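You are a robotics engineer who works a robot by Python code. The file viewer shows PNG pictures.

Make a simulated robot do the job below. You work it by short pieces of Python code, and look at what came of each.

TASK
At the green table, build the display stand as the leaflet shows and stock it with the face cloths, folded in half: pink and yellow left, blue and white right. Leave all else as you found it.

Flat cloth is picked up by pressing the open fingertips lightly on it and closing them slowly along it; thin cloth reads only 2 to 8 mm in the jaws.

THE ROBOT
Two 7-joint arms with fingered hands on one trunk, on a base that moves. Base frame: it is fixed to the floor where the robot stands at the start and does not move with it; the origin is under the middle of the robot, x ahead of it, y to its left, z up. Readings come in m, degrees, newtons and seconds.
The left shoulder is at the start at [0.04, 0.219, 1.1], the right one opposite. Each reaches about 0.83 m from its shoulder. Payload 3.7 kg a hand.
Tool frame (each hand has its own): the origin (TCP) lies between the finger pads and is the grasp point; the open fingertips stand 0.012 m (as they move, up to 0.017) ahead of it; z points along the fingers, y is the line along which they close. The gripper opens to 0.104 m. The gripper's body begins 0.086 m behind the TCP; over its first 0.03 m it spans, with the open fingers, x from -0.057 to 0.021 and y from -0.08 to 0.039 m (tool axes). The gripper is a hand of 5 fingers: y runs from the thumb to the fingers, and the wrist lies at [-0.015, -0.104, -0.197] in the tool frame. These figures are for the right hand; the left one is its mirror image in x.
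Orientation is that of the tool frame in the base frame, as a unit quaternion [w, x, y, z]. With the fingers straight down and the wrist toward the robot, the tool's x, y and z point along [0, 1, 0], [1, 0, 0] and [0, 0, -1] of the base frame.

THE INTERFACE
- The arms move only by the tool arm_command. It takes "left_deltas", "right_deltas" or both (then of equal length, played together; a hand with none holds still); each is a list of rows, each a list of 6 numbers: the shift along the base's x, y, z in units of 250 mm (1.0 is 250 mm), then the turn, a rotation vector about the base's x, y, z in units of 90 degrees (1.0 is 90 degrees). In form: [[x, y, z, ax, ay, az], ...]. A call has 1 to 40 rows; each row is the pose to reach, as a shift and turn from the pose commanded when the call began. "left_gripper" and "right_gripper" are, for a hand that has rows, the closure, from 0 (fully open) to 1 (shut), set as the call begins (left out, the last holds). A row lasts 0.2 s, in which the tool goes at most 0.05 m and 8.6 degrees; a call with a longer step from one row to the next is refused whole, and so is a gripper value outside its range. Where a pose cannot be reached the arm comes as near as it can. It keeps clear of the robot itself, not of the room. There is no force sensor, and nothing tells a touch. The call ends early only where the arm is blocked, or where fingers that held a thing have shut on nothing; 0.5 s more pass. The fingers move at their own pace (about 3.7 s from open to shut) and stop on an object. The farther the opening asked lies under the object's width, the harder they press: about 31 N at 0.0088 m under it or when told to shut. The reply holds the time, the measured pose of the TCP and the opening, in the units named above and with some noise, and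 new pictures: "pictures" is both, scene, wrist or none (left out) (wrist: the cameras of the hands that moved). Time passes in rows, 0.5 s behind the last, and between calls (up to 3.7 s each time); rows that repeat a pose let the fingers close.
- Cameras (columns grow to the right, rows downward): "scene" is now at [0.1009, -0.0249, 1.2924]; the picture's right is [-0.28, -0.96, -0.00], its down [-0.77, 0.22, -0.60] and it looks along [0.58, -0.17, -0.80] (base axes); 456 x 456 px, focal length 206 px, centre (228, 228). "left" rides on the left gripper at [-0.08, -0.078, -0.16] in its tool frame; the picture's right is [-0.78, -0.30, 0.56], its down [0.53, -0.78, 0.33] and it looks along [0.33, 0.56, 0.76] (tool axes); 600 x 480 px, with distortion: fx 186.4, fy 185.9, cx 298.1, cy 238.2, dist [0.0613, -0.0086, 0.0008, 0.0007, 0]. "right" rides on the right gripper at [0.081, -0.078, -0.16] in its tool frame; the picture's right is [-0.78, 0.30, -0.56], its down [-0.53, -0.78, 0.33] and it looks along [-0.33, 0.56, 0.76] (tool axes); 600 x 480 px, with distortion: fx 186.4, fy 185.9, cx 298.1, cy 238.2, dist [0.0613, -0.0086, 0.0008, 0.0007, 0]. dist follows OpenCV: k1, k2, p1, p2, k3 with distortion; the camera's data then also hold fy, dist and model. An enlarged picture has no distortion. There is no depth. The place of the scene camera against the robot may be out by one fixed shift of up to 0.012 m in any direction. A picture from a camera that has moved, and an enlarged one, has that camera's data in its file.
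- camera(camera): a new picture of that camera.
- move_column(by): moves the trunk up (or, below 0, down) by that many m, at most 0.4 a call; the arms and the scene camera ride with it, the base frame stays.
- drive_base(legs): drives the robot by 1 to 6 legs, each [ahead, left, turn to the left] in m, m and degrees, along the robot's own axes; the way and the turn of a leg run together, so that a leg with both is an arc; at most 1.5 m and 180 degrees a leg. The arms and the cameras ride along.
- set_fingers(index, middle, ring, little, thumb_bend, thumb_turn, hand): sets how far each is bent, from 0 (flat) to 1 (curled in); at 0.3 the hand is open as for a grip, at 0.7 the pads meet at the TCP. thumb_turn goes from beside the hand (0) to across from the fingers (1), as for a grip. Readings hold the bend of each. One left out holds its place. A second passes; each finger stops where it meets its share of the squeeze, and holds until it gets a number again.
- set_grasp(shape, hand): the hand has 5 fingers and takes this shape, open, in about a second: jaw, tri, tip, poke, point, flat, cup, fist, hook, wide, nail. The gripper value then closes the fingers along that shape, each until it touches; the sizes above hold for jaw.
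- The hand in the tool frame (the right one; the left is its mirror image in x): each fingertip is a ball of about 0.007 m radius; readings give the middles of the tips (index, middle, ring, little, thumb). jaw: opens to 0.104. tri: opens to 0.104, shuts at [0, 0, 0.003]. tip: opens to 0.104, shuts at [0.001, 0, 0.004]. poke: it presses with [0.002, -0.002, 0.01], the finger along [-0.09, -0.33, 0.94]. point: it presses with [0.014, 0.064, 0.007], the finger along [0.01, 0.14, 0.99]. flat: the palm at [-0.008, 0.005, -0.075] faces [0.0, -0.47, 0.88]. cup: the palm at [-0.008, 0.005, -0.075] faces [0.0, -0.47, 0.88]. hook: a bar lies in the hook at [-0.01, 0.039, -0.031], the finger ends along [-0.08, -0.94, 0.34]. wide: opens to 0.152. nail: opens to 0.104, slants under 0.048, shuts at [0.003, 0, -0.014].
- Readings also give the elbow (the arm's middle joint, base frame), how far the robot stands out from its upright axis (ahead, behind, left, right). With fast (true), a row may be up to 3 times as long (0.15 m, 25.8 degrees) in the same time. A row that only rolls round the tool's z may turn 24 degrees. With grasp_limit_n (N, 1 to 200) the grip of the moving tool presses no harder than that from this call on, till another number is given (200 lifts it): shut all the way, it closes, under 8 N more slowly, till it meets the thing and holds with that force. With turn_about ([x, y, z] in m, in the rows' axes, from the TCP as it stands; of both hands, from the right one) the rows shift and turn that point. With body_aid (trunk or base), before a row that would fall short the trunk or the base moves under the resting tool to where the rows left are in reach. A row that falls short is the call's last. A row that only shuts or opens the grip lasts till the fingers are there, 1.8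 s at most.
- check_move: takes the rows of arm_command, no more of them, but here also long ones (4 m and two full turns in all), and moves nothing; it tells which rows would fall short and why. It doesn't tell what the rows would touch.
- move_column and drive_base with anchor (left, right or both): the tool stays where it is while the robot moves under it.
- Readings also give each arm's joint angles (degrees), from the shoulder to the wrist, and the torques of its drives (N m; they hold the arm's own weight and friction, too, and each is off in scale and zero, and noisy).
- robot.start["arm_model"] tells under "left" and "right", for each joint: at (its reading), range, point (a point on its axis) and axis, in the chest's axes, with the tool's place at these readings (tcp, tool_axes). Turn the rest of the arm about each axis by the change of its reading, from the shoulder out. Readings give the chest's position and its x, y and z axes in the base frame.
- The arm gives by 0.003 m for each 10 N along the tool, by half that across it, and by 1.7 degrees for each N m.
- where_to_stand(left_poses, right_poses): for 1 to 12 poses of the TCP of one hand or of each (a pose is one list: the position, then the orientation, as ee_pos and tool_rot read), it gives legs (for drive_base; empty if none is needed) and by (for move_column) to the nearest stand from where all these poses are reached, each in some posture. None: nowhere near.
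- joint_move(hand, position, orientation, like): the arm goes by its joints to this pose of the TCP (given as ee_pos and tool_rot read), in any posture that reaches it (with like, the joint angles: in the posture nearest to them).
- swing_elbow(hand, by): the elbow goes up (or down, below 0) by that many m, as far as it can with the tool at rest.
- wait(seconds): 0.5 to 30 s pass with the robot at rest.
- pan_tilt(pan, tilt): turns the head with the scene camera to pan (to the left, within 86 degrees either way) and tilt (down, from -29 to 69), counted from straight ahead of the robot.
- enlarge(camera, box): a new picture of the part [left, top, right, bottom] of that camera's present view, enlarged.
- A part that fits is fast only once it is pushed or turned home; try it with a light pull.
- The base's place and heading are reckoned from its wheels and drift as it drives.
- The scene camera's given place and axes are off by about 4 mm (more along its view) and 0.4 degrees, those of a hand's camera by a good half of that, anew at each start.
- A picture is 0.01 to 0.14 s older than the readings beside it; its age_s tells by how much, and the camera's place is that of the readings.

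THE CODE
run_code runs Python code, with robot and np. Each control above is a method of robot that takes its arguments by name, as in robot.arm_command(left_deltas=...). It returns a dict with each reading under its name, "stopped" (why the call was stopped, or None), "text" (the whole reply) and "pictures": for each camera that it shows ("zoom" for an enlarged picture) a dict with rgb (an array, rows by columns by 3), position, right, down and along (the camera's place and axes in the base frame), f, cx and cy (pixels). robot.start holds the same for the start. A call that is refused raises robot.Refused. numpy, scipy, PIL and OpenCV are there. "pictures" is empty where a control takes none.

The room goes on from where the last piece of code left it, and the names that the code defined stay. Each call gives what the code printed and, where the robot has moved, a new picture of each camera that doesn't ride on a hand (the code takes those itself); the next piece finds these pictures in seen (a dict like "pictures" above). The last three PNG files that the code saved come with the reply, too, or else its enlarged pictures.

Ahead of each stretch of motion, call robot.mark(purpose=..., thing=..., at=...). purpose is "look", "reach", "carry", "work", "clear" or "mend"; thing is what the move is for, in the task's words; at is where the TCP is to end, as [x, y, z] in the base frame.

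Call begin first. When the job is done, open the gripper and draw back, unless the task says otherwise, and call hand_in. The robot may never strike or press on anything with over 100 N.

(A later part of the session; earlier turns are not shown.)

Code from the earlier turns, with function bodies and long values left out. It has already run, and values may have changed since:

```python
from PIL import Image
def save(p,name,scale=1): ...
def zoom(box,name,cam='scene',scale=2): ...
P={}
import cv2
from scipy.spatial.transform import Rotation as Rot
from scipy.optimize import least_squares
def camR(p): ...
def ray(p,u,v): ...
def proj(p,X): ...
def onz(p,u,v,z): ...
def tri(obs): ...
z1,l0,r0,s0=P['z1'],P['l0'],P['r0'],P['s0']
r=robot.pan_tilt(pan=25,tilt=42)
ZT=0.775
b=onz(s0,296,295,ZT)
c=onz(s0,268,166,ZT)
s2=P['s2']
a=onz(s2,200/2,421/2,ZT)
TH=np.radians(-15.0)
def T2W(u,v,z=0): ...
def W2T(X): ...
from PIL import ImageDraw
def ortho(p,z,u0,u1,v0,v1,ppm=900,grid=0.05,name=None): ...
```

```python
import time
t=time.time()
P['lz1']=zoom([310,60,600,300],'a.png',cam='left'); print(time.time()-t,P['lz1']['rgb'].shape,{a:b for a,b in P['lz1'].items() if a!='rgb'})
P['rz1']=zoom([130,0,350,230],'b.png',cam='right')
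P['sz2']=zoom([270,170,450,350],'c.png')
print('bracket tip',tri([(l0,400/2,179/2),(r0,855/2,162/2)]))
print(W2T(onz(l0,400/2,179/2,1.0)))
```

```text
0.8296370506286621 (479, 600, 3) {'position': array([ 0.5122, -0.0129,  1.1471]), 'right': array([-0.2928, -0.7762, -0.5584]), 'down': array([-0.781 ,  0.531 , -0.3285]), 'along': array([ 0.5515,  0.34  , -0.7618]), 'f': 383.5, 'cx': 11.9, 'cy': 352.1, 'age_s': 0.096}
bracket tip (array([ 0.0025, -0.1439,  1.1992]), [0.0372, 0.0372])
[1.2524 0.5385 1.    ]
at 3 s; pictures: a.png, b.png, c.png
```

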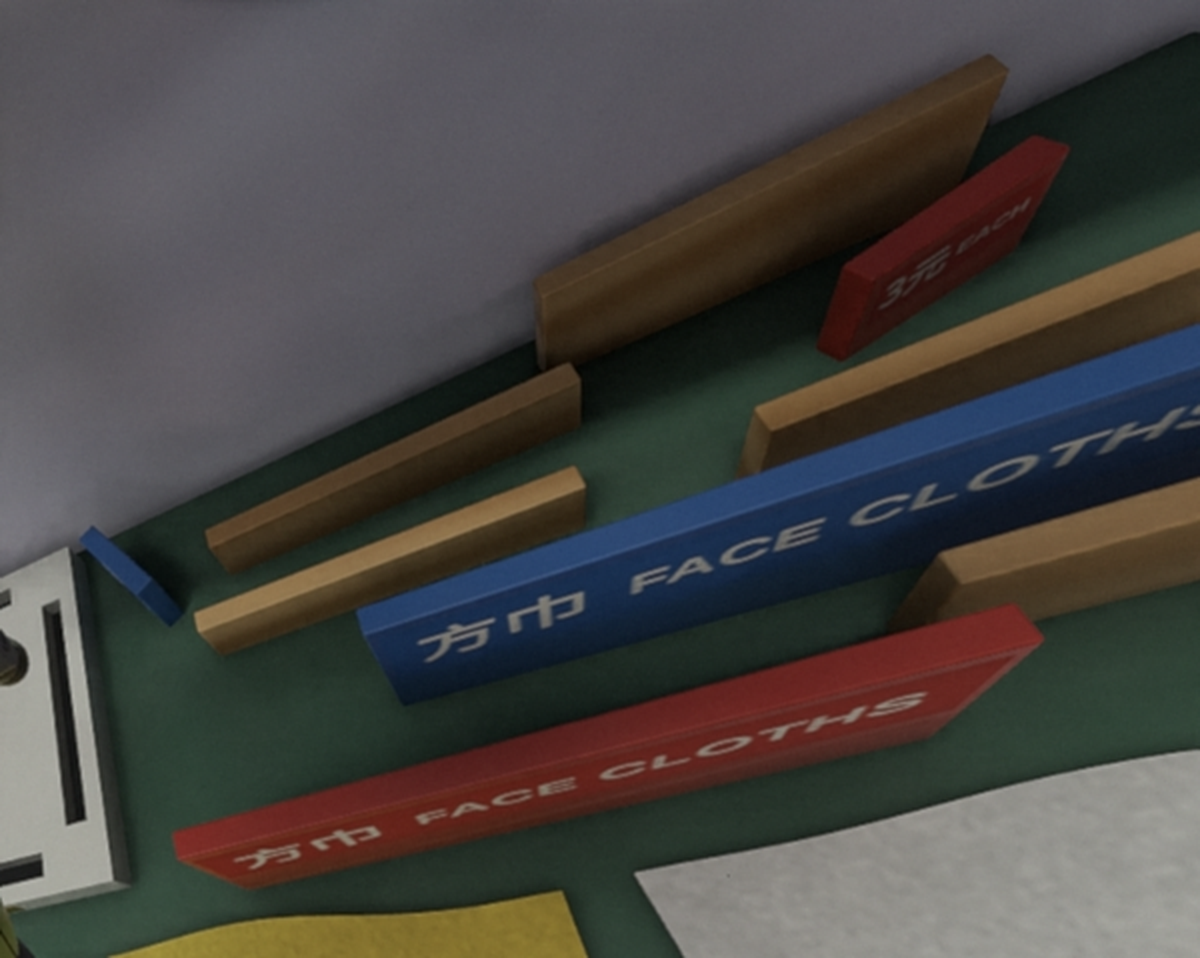

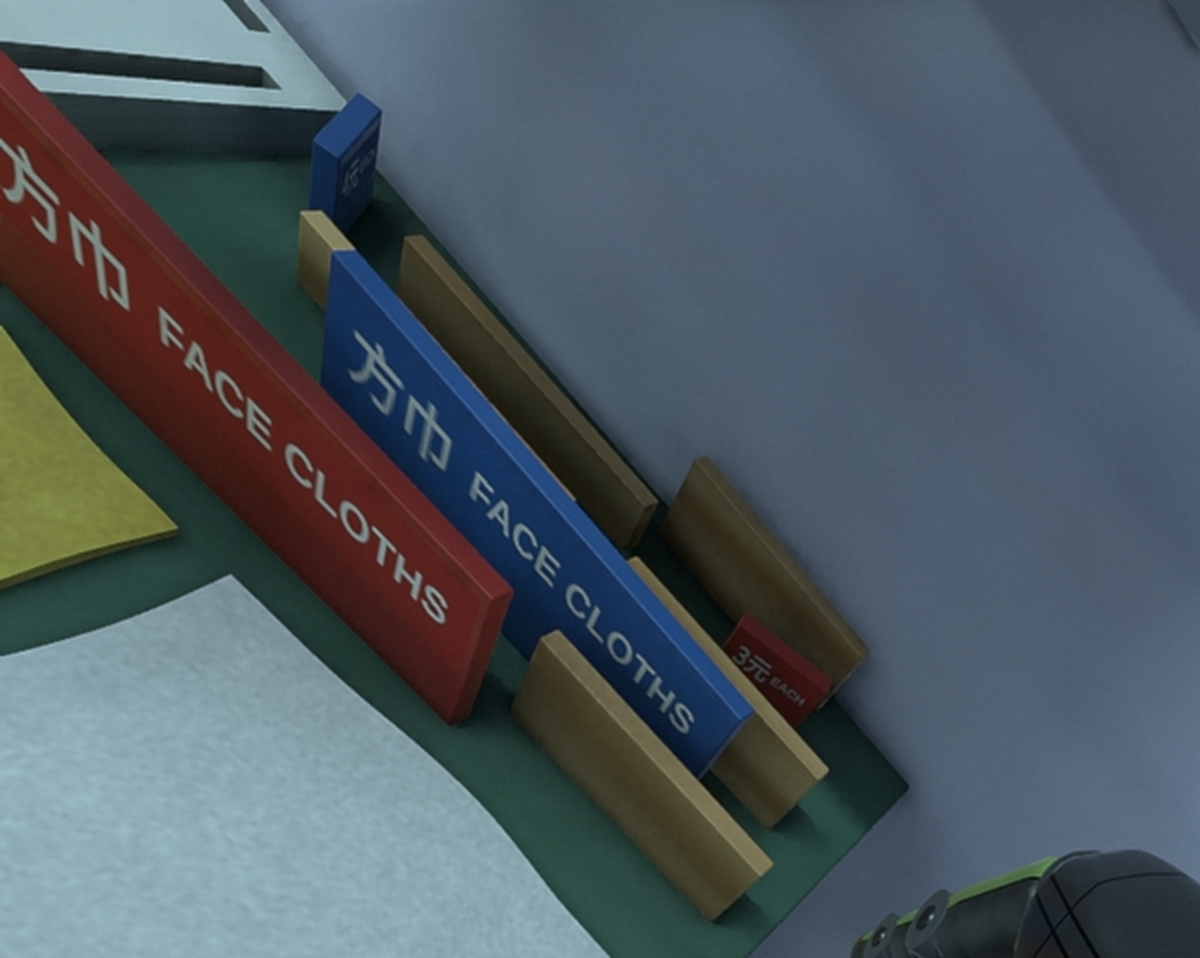

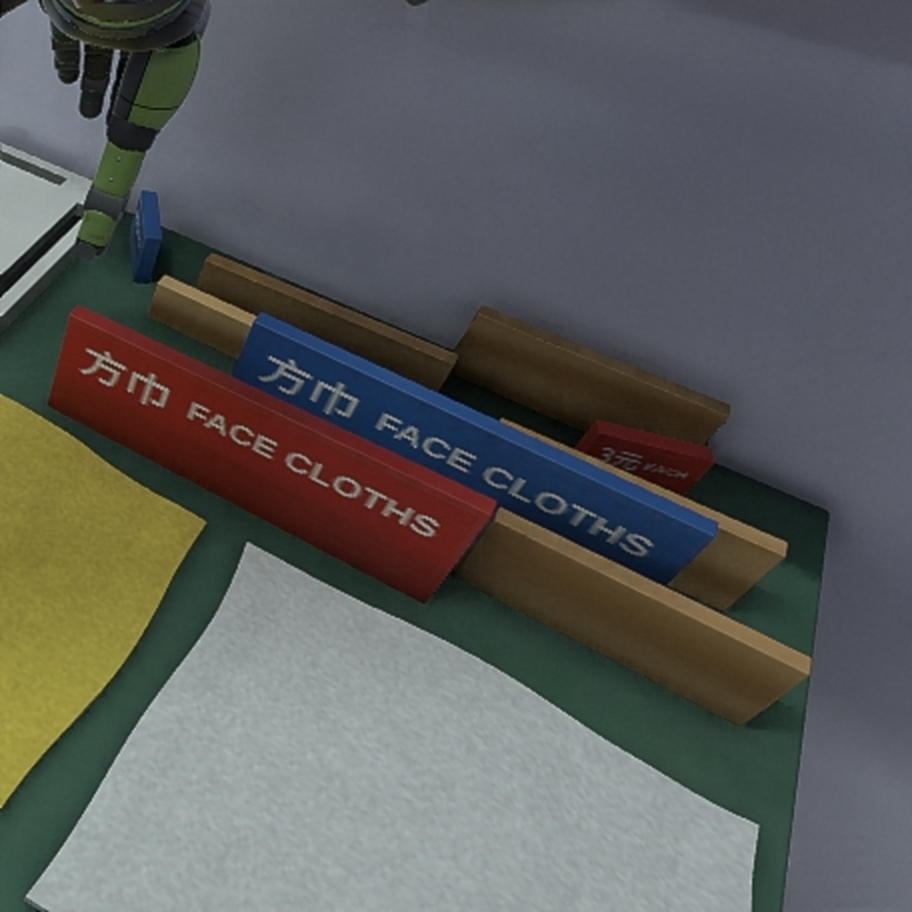

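```python
for k in P: P[k]['cam']={'s':'scene','z':'scene','l':'left','r':'right'}[k[0]]
def corner(b,c):
    # b: u,v,yaw(deg; 0 = long along v, face to -u),L,T,H,z0
    u,v,yaw,L,T,H,z0=b; a=np.radians(yaw)
    sv={'L':1,'R':-1}[c[0]]*L/2; su={'F':-1,'B':1}[c[1]]*T/2; z=z0+(H if c[2]=='t' else 0)
    return T2W(u+su*np.cos(a)-sv*np.sin(a), v+su*np.sin(a)+sv*np.cos(a), z)
def corr(p,d):
    q=dict(p); R=camR(p); q['position']=np.array(p['position'])+R@d[:3]; R2=R@Rot.from_rotvec(d[3:]).as_matrix()
    q['right'],q['down'],q['along']=R2.T; return q
OBS={
'lz1':{'RH':dict(LBt=(172,832),LFt=(178,855),RBt=(1017,603),RFt=(1044,638),LFb=(247,888),RFb=(932,737)),
 'BH':dict(LBt=(356,610),LFt=(364,636),LFb=(408,704)),'D1':dict(LBt=(939,553),LFt=(960,586)),'D2':dict(LBt=(755,407),LFt=(770,433)),
 'D3':dict(LBt=(534,281),LFt=(541,293),RBt=(991,55),RFt=(1008,70)),
 'R1':dict(LBt=(194,613),LFt=(198,632),RBt=(576,466),RFt=(586,484),LFb=(222,655),RFb=(583,526)),
 'R2':dict(LBt=(205,532),LFt=(210,547),RBt=(570,363),RFt=(580,378),LFb=(228,572),RFb=(580,425)),
 'RT':dict(LBt=(843,265),LFt=(864,277),RBt=(1035,135),RFt=(1069,146),LBb=(817,346),LFb=(840,361),RFb=(1017,246)),
 'BT':dict(RFt=(93,527),RBt=(80,538),LFt=(153,577),LBt=(139,590),LBb=(172,625),LFb=(183,612)),
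 'SB':dict(RBt=(68,547),RFt=(113,884),RFb=(132,884))},
'rz1':{'RH':dict(RFt=(493,598),RBt=(514,591),RFb=(450,724),RBb=(468,716)),
 'BH':dict(LFt=(333,253),LBt=(353,250),RFt=(738,722),RBt=(754,711),RFb=(698,778)),
 'D1':dict(LFt=(541,637),LBt=(560,630),RFt=(757,877),RBt=(774,866),RFb=(713,921),LFb=(513,710)),
 'D2':dict(RFt=(817,781),RBt=(829,770),LBt=(638,557),RFb=(770,828)),
 'D3':dict(LFt=(696,459),LBt=(707,456),RFt=(862,657),RBt=(870,651),LFb=(662,526)),
 'R1':dict(LFt=(301,211),LBt=(322,211),LFb=(298,278)),'R2':dict(LFt=(404,236),LBt=(421,236),RFt=(645,506),RBt=(658,501),RFb=(626,550)),
 'RT':dict(LFt=(738,625),LBt=(746,616),RFt=(825,692),RBt=(832,681)),
 'BT':dict(RBt=(358,93),RFt=(381,110),LFt=(336,158),LBt=(312,140)),'SB':dict(RBt=(343,110))},
'z1':{'RH':dict(LFt=(51,413),LBt=(57,397),RFt=(541,473),RBt=(543,457),LFb=(62,538),RFb=(532,602)),
 'BH':dict(LFt=(259,338),LBt=(263,325),RFt=(727,405),RBt=(727,391)),
 'D1':dict(LFt=(553,472),LBt=(554,457),RFt=(850,513),RBt=(846,496),LFb=(548,552),RFb=(834,593)),
 'D2':dict(RFt=(789,392),RBt=(787,379),LBt=(525,349),RFb=(778,468)),'D3':dict(LFt=(471,238),LBt=(473,228),RFt=(701,263),RBt=(700,253)),
 'R1':dict(LFt=(154,321),LBt=(160,309),LFb=(157,362)),'R2':dict(LFt=(200,274),LBt=(203,262),RFt=(471,302),RBt=(471,289),RFb=(470,342)),
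 'RT':dict(LBt=(604,312),LFt=(610,324),RBt=(703,304),RFt=(711,315)),
 'BT':dict(RBt=(110,212),RFt=(127,211),LFt=(146,265),LBt=(127,267),LBb=(131,323),LFb=(149,321)),'SB':dict(RBt=(95,220))},
}
B0={'RH':[.58,.12,0,.24,.012,.08],'BH':[.65,.03,0,.24,.012,.08],'D1':[.615,-.08,0,.14,.012,.055],'D2':[.69,-.07,0,.14,.012,.055],'D3':[.785,-.03,0,.14,.012,.055],
'R1':[.71,.14,0,.17,.012,.035],'R2':[.76,.13,0,.17,.012,.035],'RT':[.74,-.07,15,.06,.012,.04],'BT':[.75,.26,100,.06,.012,.04],'SB':[.69,.62,0,.645,.215,.02]}
names=list(B0); cams=['scene','left','right']
def unpack(x):
    zt=x[0]; D={c:x[1+6*i:7+6*i] for i,c in enumerate(cams)}
    B={n:np.r_[x[19+6*i:25+6*i],zt] for i,n in enumerate(names)}; return zt,D,B
def res(x):
    zt,D,B=unpack(x); r=[]
    for k,ob in OBS.items():
        q=corr(P[k],D[P[k]['cam']])
        for n,cs in ob.items():
            for c,uv in cs.items(): r+=list((proj(q,corner(B[n],c))[0]-np.array(uv)/2)/0.8)
    for c in cams: r+=list(D[c][:3]/(0.007 if c=='scene' else 0.003))+list(D[c][3:]/np.radians(0.4))
    r+=[(B['SB'][3]-.645)/.01]
    return np.array(r)
x0=np.r_[.775,np.zeros(18),np.concatenate([B0[n] for n in names])]
s=least_squares(res,x0,loss='soft_l1',x_scale='jac'); zt,D,B=unpack(s.x)
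print(zt,np.sqrt(np.mean(s.fun**2)),np.abs(s.fun).max())
for c in cams: print(c,D[c][:3],np.degrees(D[c][3:]))
for n in names: print(n,B[n])
```

```text
0.7716007192430167 1.881662536699789 21.21133456022889
scene [ 0.0039 -0.001  -0.0013] [0.1445 0.0749 0.0575]
left [-0.0016  0.0009 -0.0016] [-0.0738 -0.0935 -0.1266]
right [-0.0003 -0.0001  0.0035] [-0.033   0.4871  0.214 ]
RH [0.5819 0.1141 1.0086 0.2439 0.0106 0.0856 0.7716]
BH [ 0.6462  0.0221 -1.1845  0.2445  0.0103  0.0846  0.7716]
D1 [ 0.6155 -0.0864 -0.2709  0.1427  0.0111  0.0534  0.7716]
D2 [ 0.6902 -0.0706  0.7388  0.1427  0.012   0.0528  0.7716]
D3 [ 0.7933 -0.0343 -0.6843  0.1426  0.0094  0.0526  0.7716]
R1 [ 0.7075  0.1371 -0.3151  0.1728  0.0109  0.0328  0.7716]
R2 [0.7571 0.1217 1.1343 0.1736 0.0109 0.0318 0.7716]
RT [ 0.7491 -0.0768 17.3977  0.0612  0.0105  0.0427  0.7716]
BT [  0.7607   0.259  119.2855   0.0598   0.0109   0.0438   0.7716]
SB [0.6932 0.6204 0.1326 0.645  0.2142 0.0213 0.7716]
at 3 s; pictures: none, as the robot has not moved
```

```python
for k,ob in OBS.items():
    q=corr(P[k],D[P[k]['cam']])
    for n,cs in ob.items():
        for c,uv in cs.items():
            e=proj(q,corner(B[n],c))[0]-np.array(uv)/2
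            if np.linalg.norm(e)>2.5: print(k,n,c,e)
EDG=[('LFt','RFt'),('LBt','RBt'),('LFt','LBt'),('RFt','RBt'),('LFb','RFb'),('LBb','RBb'),('LFb','LBb'),('RFb','RBb'),('LFt','LFb'),('RFt','RFb'),('LBt','LBb'),('RBt','RBb')]
def overlay(q,boxes,name,scale=2,pts=None):
    I=Image.fromarray(np.asarray(q['rgb']).astype('uint8')); I=I.resize((I.width*scale,I.height*scale),Image.LANCZOS); d=ImageDraw.Draw(I,'RGBA')
    for b in boxes:
        for a,c in EDG:
            X=np.linspace(corner(b,a),corner(b,c),8); d.line([tuple(x) for x in proj(q,X)*scale],fill=(0,255,255,160))
    if pts is not None:
        for x in proj(q,pts)*scale: d.ellipse([x[0]-3,x[1]-3,x[0]+3,x[1]+3],outline=(255,0,255,255))
    I.save(name)
overlay(corr(P['lz1'],D['left']),B.values(),'a.png');overlay(corr(P['rz1'],D['right']),B.values(),'b.png');overlay(corr(P['sz2'],D['scene']),B.values(),'c.png')
```

```text
lz1 RT LFt [2.4826 1.168 ]
rz1 BH RFb [-14.8905  16.9691]
rz1 SB RBt [ 4.3567 -0.4034]
at 3 s; pictures: a.png, b.png, c.png
```

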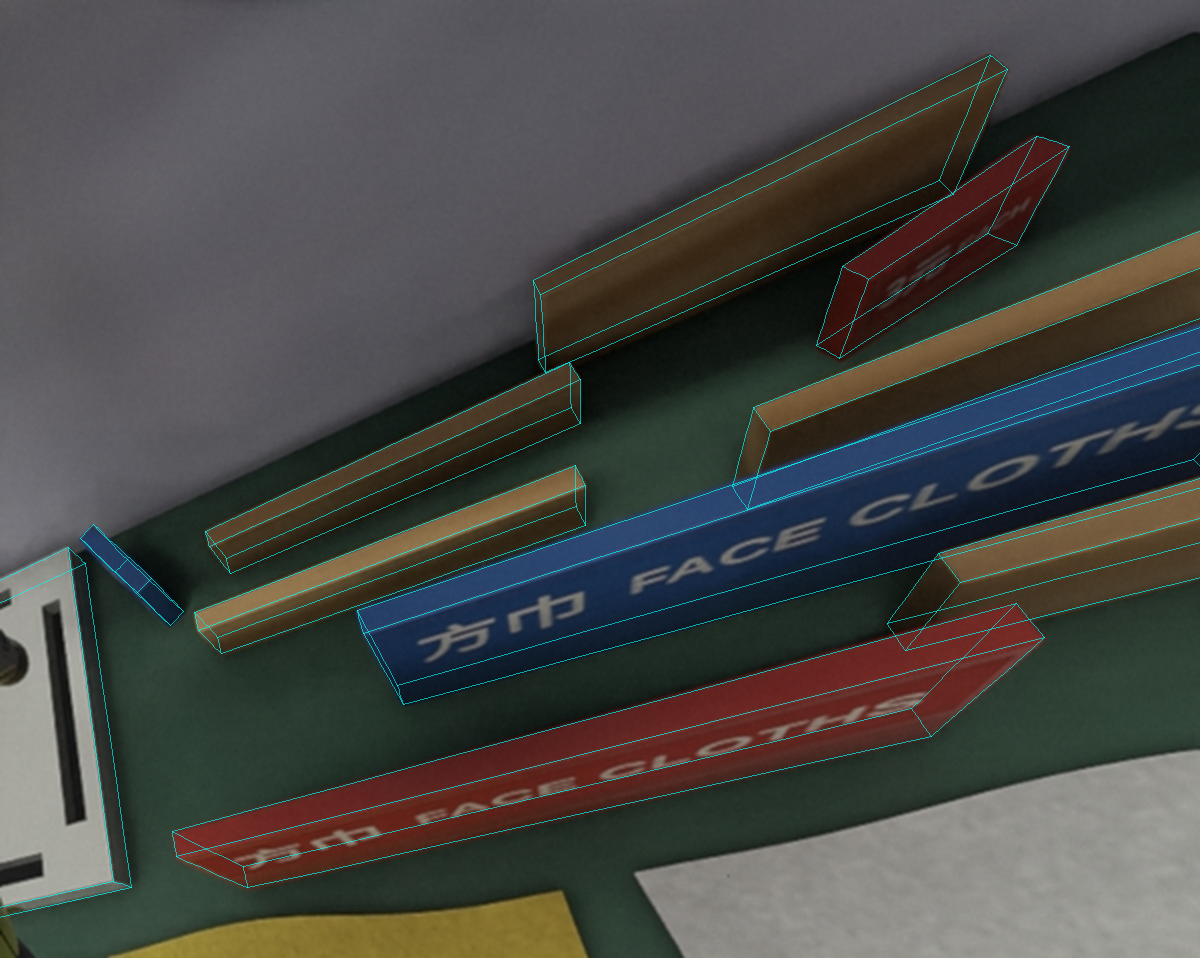

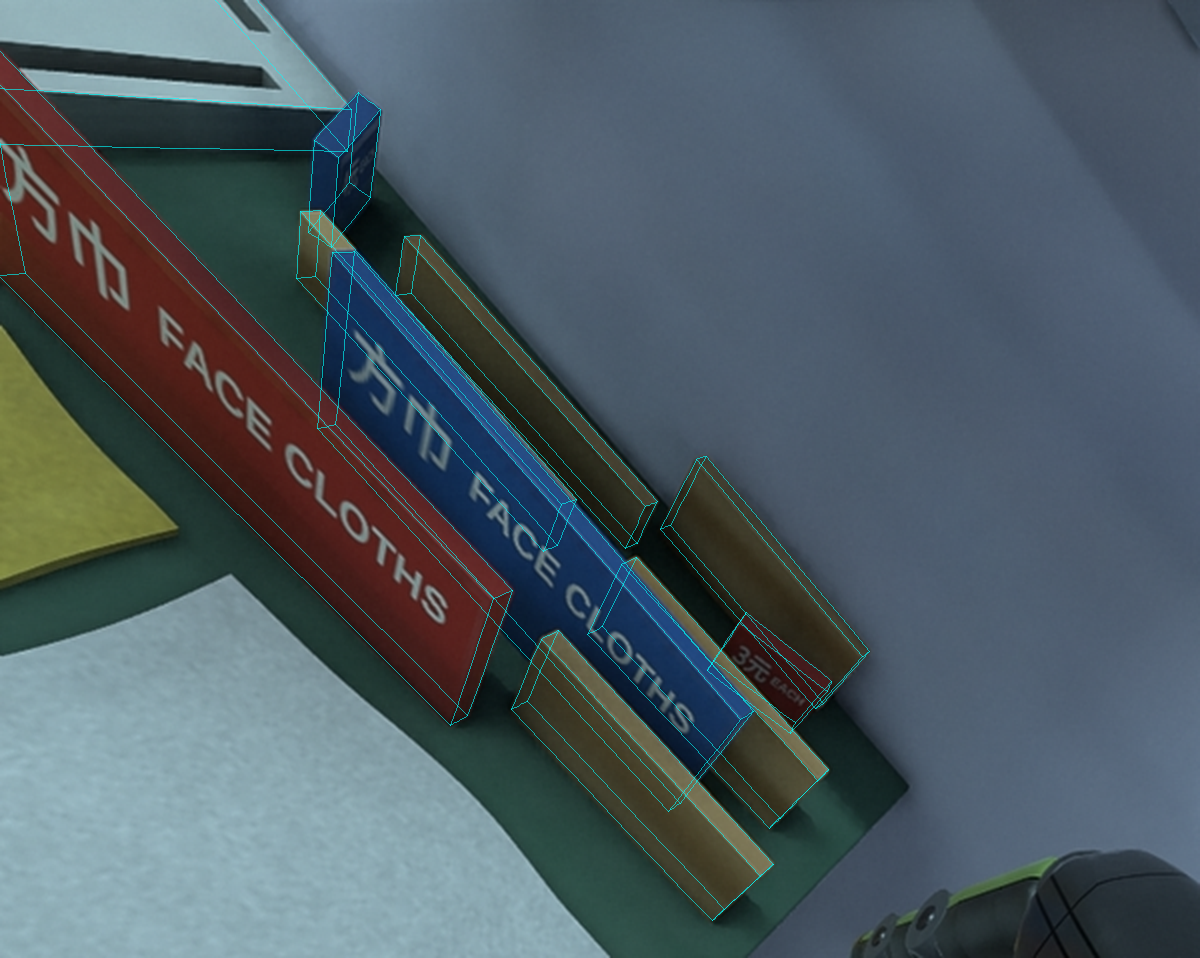

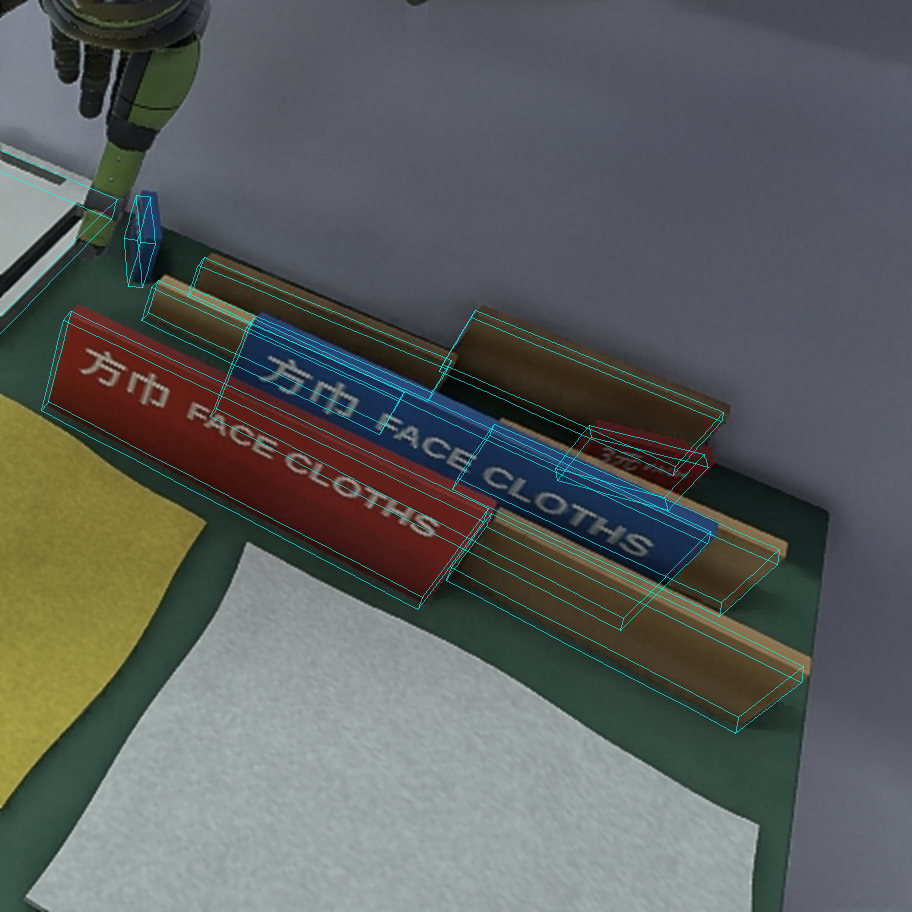

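```python
P['rz2']=zoom([220,240,320,400],'a.png',cam='right');P['rz3']=zoom([370,0,540,110],'b.png',cam='right');P['lz3']=zoom([0,0,290,230],'c.png',cam='left')
for k in P: P[k]['cam']={'s':'scene','z':'scene','l':'left','r':'right'}[k[0]]
C=lambda k: corr(P[k],D[P[k]['cam']])
print('shelf R front top',W2T(tri([(C('s1'),689/2,470/2),(C('s0'),306,68),(C('r0'),1040/2,20/2)])[0]))
```

```text
shelf R front top [ 0.5907 -0.1672  1.1598]
at 3 s; pictures: a.png, b.png, c.png
```

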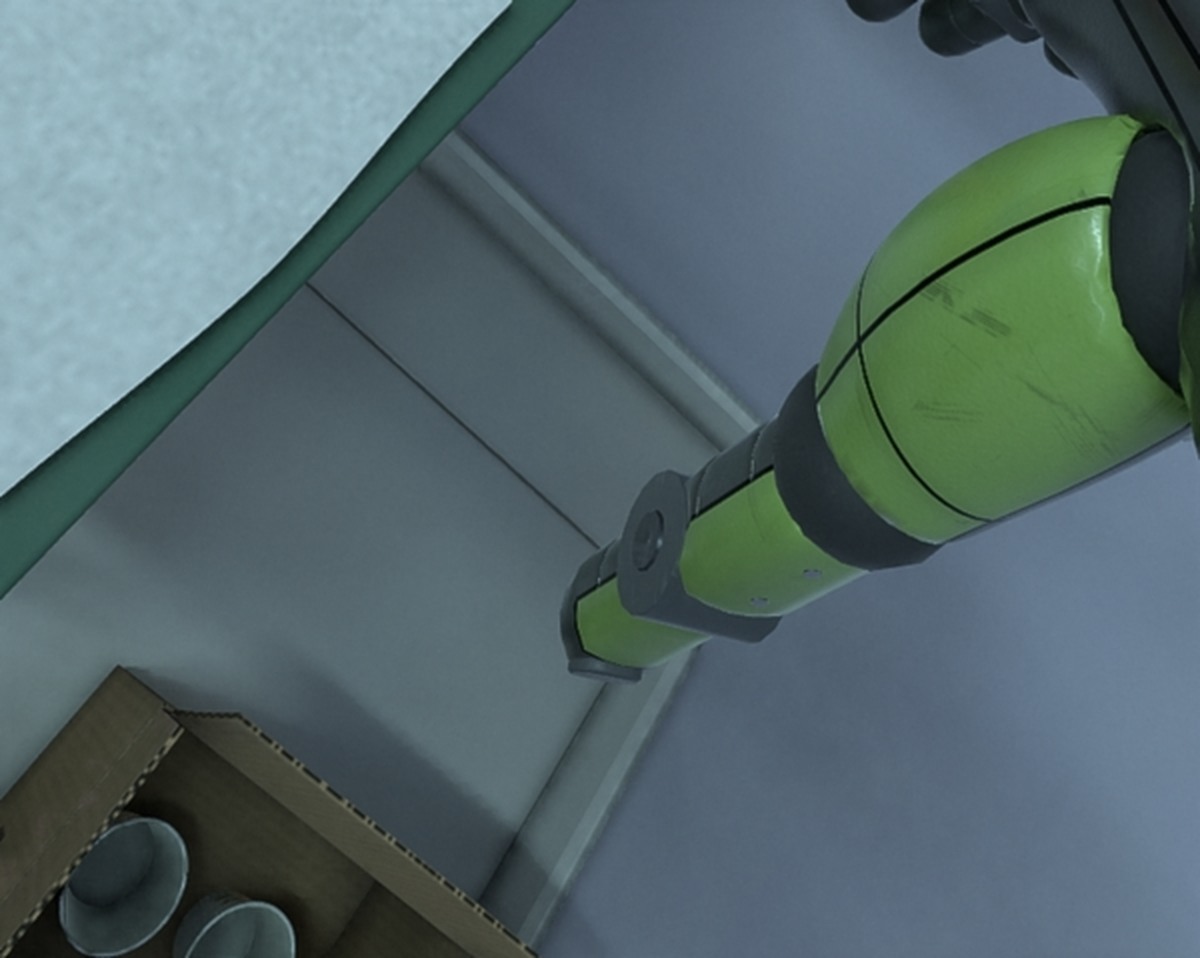

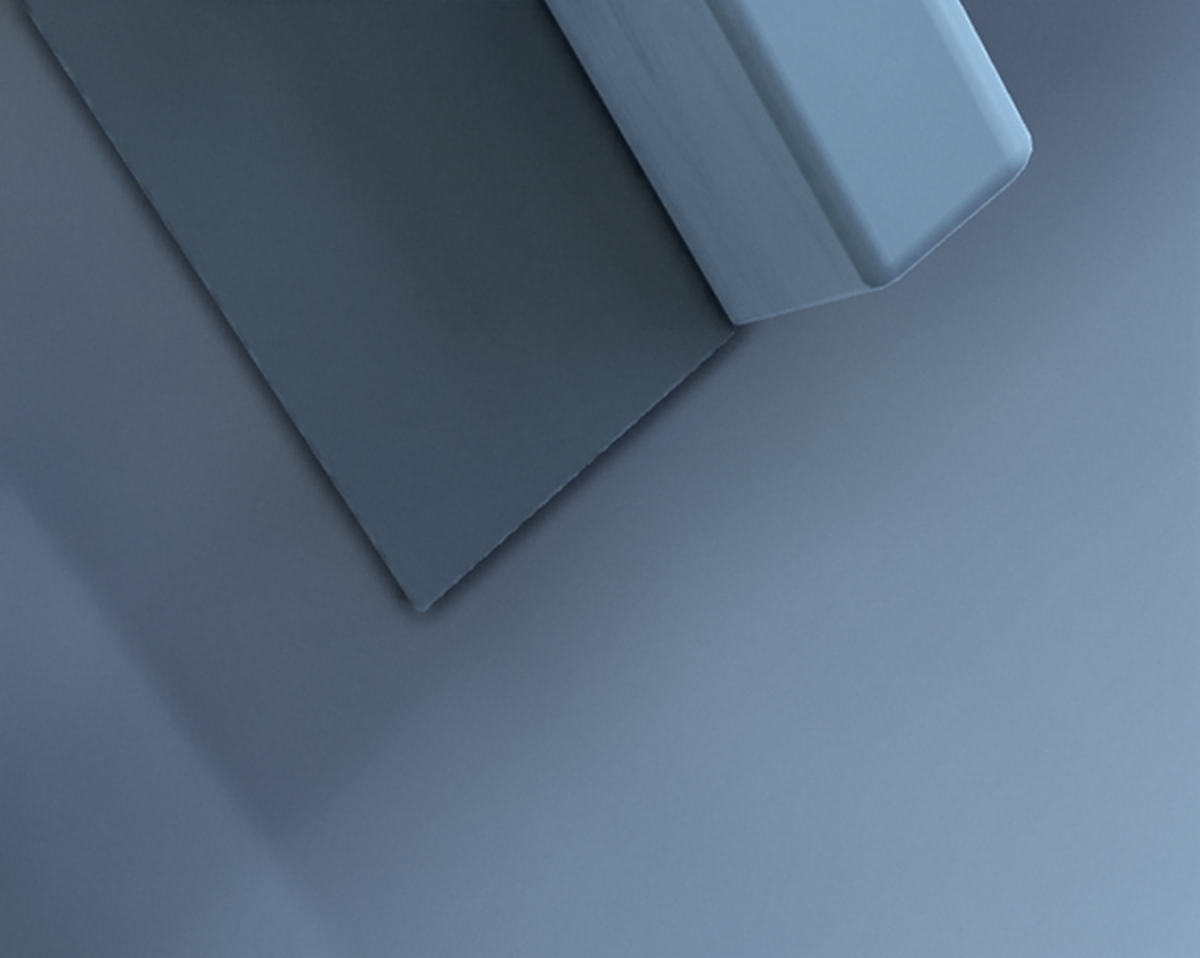

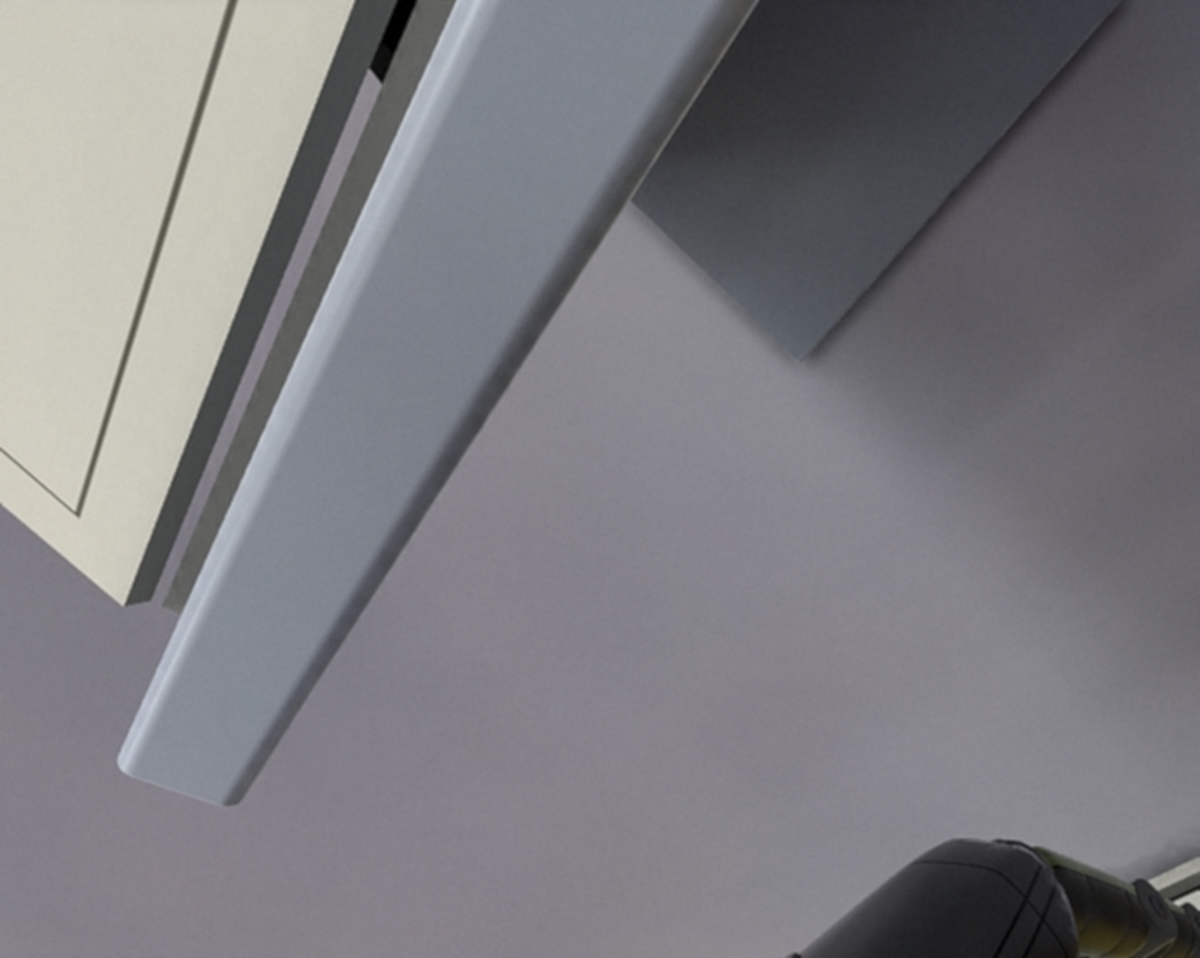

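```python
def TT(*obs):
    X,e=tri([(C(k),u,v) for k,u,v in obs]); return W2T(X),e
for uv in [(420,172),(720,452)]: print('floor line',W2T(onz(C('rz2'),uv[0]/2,uv[1]/2,0)))
for uv in [(455,130),(760,425)]: print('skirt top z=.08/.1',W2T(onz(C('rz2'),uv[0]/2,uv[1]/2,0.08)),W2T(onz(C('rz2'),uv[0]/2,uv[1]/2,0.1)))
for uv in [(603,685),(480,900)]: print('side floor line',W2T(onz(C('rz2'),uv[0]/2,uv[1]/2,0)))
def onu(p,u,v,U):
    o,d=ray(p,u,v); o=W2T(o); d=W2T(d); return o+d*(U-o[0])/d[0]
for U in [.58,.59,.6,.62,.65]:
    print(U,'R front top',onu(C('rz3'),1035/2,150/2,U),onu(C('s1'),689/2,470/2,U),onu(C('s0'),306,68,U))
    print('   L front',onu(C('lz3'),116/2,768/2,U),onu(C('lz3'),238/2,808/2,U))
for U in [.8,.82,.84,.86]: print(U,'shelf back bottom R',onu(C('rz3'),736/2,325/2,U),'plate tip',onu(C('rz3'),422/2,612/2,U),onu(C('lz3'),802/2,361/2,U))
print('table BR',W2T(onz(C('rz1'),909/2,787/2,zt)),W2T(onz(C('z1'),812/2,320/2,zt)))
P['sz3']=zoom([270,60,456,246],'a.png'); P['sz3']['cam']='scene'
```

```text
floor line [ 0.7839 -0.2541  0.    ]
floor line [ 0.7861 -0.6887  0.    ]
skirt top z=.08/.1 [ 0.8059 -0.2437  0.08  ] [ 0.7971 -0.242   0.1   ]
skirt top z=.08/.1 [ 0.8039 -0.6737  0.08  ] [ 0.7952 -0.6638  0.1   ]
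side floor line [ 0.5474 -0.7076  0.    ]
side floor line [ 0.366  -0.7095  0.    ]
0.58 R front top [ 0.58   -0.1672  1.1577] [ 0.58   -0.1641  1.1609] [ 0.58   -0.1619  1.1664]
   L front [0.58   0.2783 1.157 ] [0.58   0.278  1.1465]
0.59 R front top [ 0.59   -0.1678  1.1589] [ 0.59   -0.1681  1.1568] [ 0.59   -0.1653  1.1637]
   L front [0.59   0.2972 1.158 ] [0.59   0.2968 1.1462]
0.6 R front top [ 0.6    -0.1684  1.1601] [ 0.6    -0.1721  1.1527] [ 0.6    -0.1686  1.161 ]
   L front [0.6    0.3161 1.159 ] [0.6    0.3157 1.1459]
0.62 R front top [ 0.62   -0.1695  1.1624] [ 0.62   -0.1802  1.1446] [ 0.62   -0.1754  1.1557]
   L front [0.62   0.3539 1.1609] [0.62   0.3534 1.1454]
0.65 R front top [ 0.65   -0.1713  1.1659] [ 0.65   -0.1922  1.1324] [ 0.65   -0.1854  1.1476]
   L front [0.65   0.4106 1.1639] [0.65   0.4099 1.1445]
0.8 shelf back bottom R [ 0.8    -0.1684  1.1462] plate tip [ 0.8    -0.1693  1.0889] [0.8    0.2924 1.0904]
0.82 shelf back bottom R [ 0.82   -0.169   1.1469] plate tip [ 0.82   -0.17    1.0871] [0.82   0.3037 1.0865]
0.84 shelf back bottom R [ 0.84   -0.1697  1.1476] plate tip [ 0.84   -0.1707  1.0852] [0.84   0.315  1.0827]
0.86 shelf back bottom R [ 0.86   -0.1703  1.1483] plate tip [ 0.86   -0.1714  1.0834] [0.86   0.3263 1.0788]
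table BR [ 0.8074 -0.1842  0.7716] [ 0.8103 -0.1827  0.7716]
at 3 s; pictures: a.png
```

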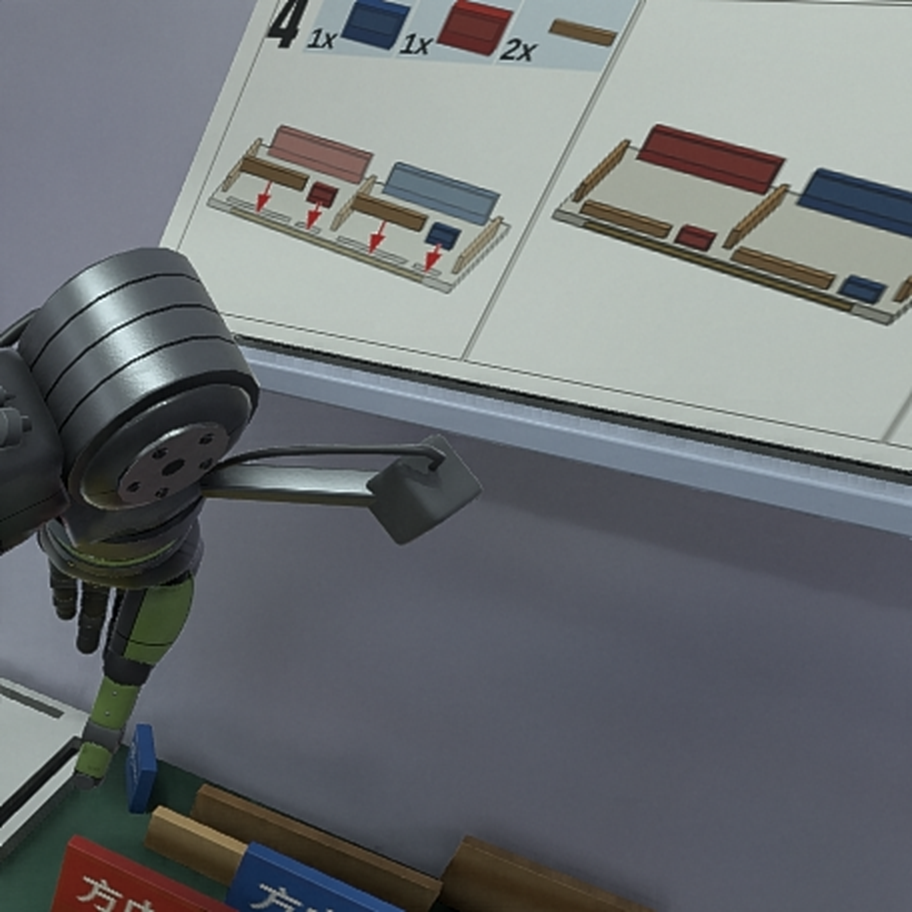

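```python
P['sz4']=zoom([100,260,356,456],'a.png'); P['sz4']['cam']='scene'
P['rz4']=zoom([0,300,200,480],'b.png',cam='right'); P['rz4']['cam']='right'
save(P['s0'],'c.png',2)
for uv in [(311,600),(178,467)]: print('leg foot',W2T(onz(C('s2'),uv[0]/2,uv[1]/2,0)))
print(W2T(onz(C('s0'),255,336,0)),W2T(onz(C('s0'),64,338,0)))
```

```text
leg foot [0.326 0.907 0.   ]
leg foot [0.3269 1.9409 0.    ]
[ 0.3174 -0.1588  0.    ] [0.3333 0.9154 0.    ]
at 3 s; pictures: a.png, b.png, c.png
```

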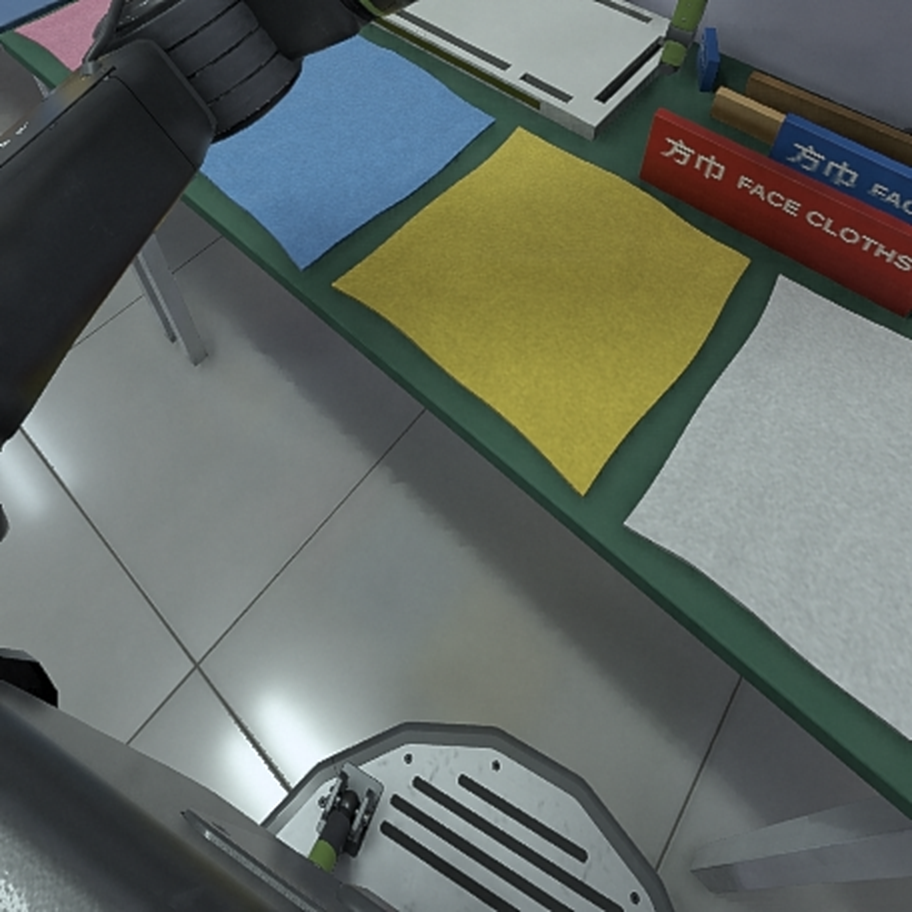

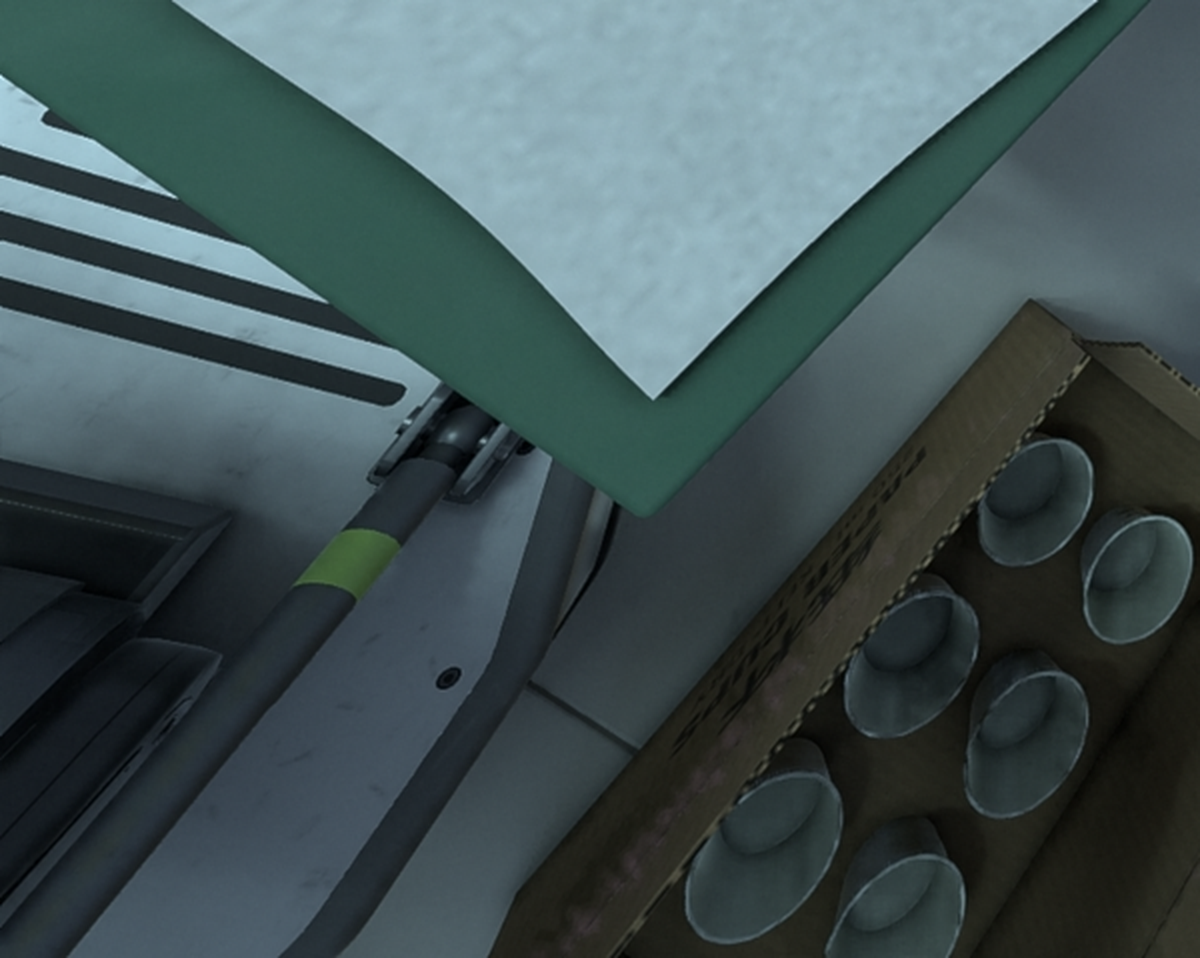

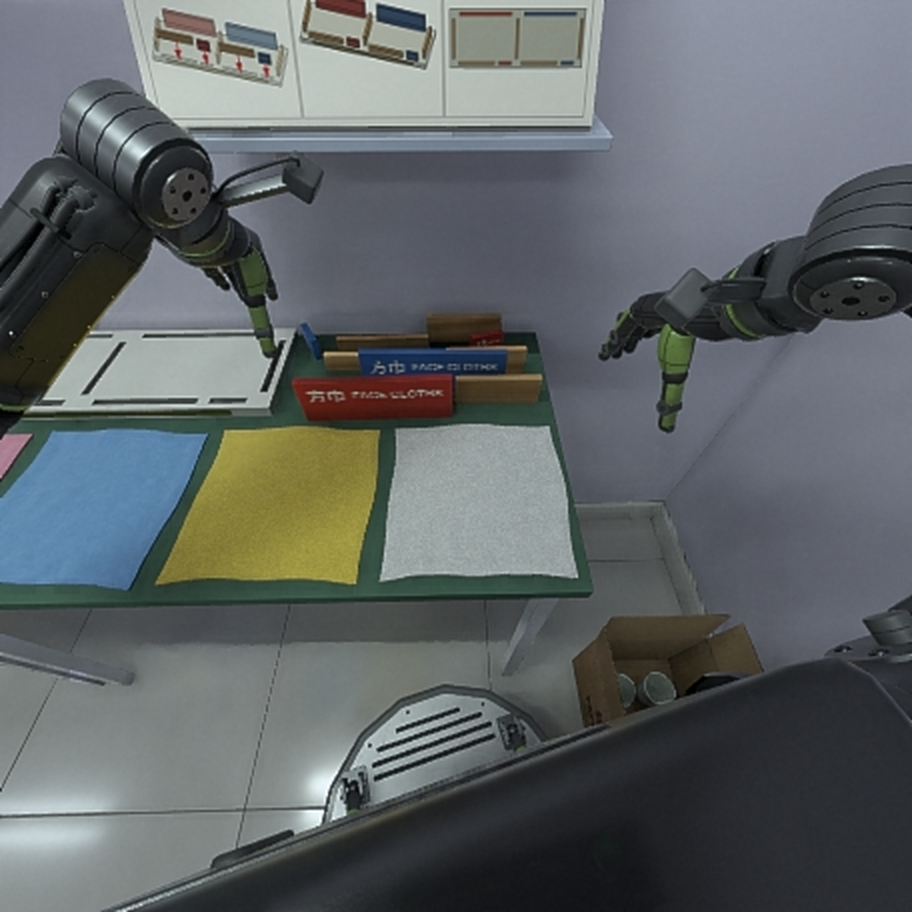

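```python
def TW(*obs):
    X,e=tri([(C(k),u,v) for k,u,v in obs]); return X,e
print('slot3 right end',TW(('rz4',400/2,395/2),('s0',496/2,749/2)))
print('slot4 right end',TW(('rz4',400/2,395/2),('s0',497/2,750/2)))
print('right strut foot',TW(('rz4',462/2,430/2),('s0',512/2,733/2)))
print('left strut foot',TW(('sz4',348/2,800/2),('s0',352/2,790/2)))
for zb in [.2,.25,.3]:
    print(zb,[onz(C('sz4'),u/2,v/2,zb)[:2].round(3).tolist() for u,v in [(258,824),(310,765),(405,722),(497,728),(585,785),(657,868)]],[onz(C('rz4'),u/2,v/2,zb)[:2].round(3).tolist() for u,v in [(598,490),(535,675),(345,950)]])
def ony(p,u,v,Y):
    o,d=ray(p,u,v); return o+d*(Y-o[1])/d[1]
for Y in [-.1,-.13,-.15]: print('strut',Y,[ony(C('rz4'),u/2,v/2,Y).round(3).tolist() for u,v in [(462,430),(350,560),(20,950)]],ony(C('r0'),0,945/2,Y))
print('box',[W2T(onz(C('s0'),u/2,v/2,.22)).round(3).tolist() for u,v in [(572,660),(610,618),(583,722)]])
```

```text
slot3 right end (array([ 0.1113, -0.1203,  0.172 ]), [0.0042, 0.0042])
slot4 right end (array([ 0.11  , -0.121 ,  0.1707]), [0.0056, 0.0056])
right strut foot (array([ 0.1232, -0.1592,  0.2497]), [0.0013, 0.0013])
left strut foot (array([0.1275, 0.1631, 0.3253]), [0.0037, 0.0037])
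0.2 [[0.077, 0.258], [0.141, 0.233], [0.219, 0.154], [0.259, 0.054], [0.256, -0.053], [0.226, -0.141]] [[0.103, -0.23], [0.027, -0.257], [-0.075, -0.255]]
0.25 [[0.078, 0.248], [0.139, 0.224], [0.214, 0.148], [0.252, 0.053], [0.249, -0.049], [0.221, -0.133]] [[0.113, -0.231], [0.041, -0.256], [-0.055, -0.254]]
0.3 [[0.08, 0.238], [0.138, 0.215], [0.209, 0.143], [0.246, 0.053], [0.242, -0.045], [0.216, -0.125]] [[0.123, -0.231], [0.056, -0.255], [-0.035, -0.253]]
strut -0.1 [[-0.012, -0.1, -0.43], [-0.089, -0.1, -0.352], [-0.257, -0.1, -0.22]] [-0.2694 -0.1    -0.3339]
strut -0.13 [[0.055, -0.13, -0.091], [-0.005, -0.13, -0.03], [-0.137, -0.13, 0.073]] [-0.1467 -0.13   -0.0159]
strut -0.15 [[0.1, -0.15, 0.135], [0.05, -0.15, 0.184], [-0.057, -0.15, 0.269]] [-0.0649 -0.15    0.1961]
box [[0.303, -0.282, 0.22], [0.397, -0.397, 0.22], [0.179, -0.282, 0.22]]
at 3 s; pictures: none, as the robot has not moved
```

```python
P['lz4']=zoom([270,190,370,290],'a.png',cam='left'); P['lz4']['cam']='left'
P['rz5']=zoom([90,0,200,60],'b.png',cam='right'); P['rz5']['cam']='right'
zb=zt+0.021
for uv in [(42,604),(61,600),(85,821),(67,825),(9,590),(11,603),(41,854),(42,877),(68,547),(113,884)]: print(uv,W2T(onz(C('lz1'),uv[0]/2,uv[1]/2,zb)))
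```

```text
(42, 604) [0.7687 0.3221 0.7926]
(61, 600) [0.7655 0.3083 0.7926]
(85, 821) [0.6222 0.3099 0.7926]
(67, 825) [0.6227 0.3213 0.7926]
(9, 590) [0.7903 0.3459 0.7926]
(11, 603) [0.7797 0.3452 0.7926]
(41, 854) [0.6105 0.3398 0.7926]
(42, 877) [0.5978 0.3405 0.7926]
(68, 547) [0.802  0.2987 0.7926]
(113, 884) [0.5855 0.2981 0.7926]
at 3 s; pictures: a.png, b.png
```

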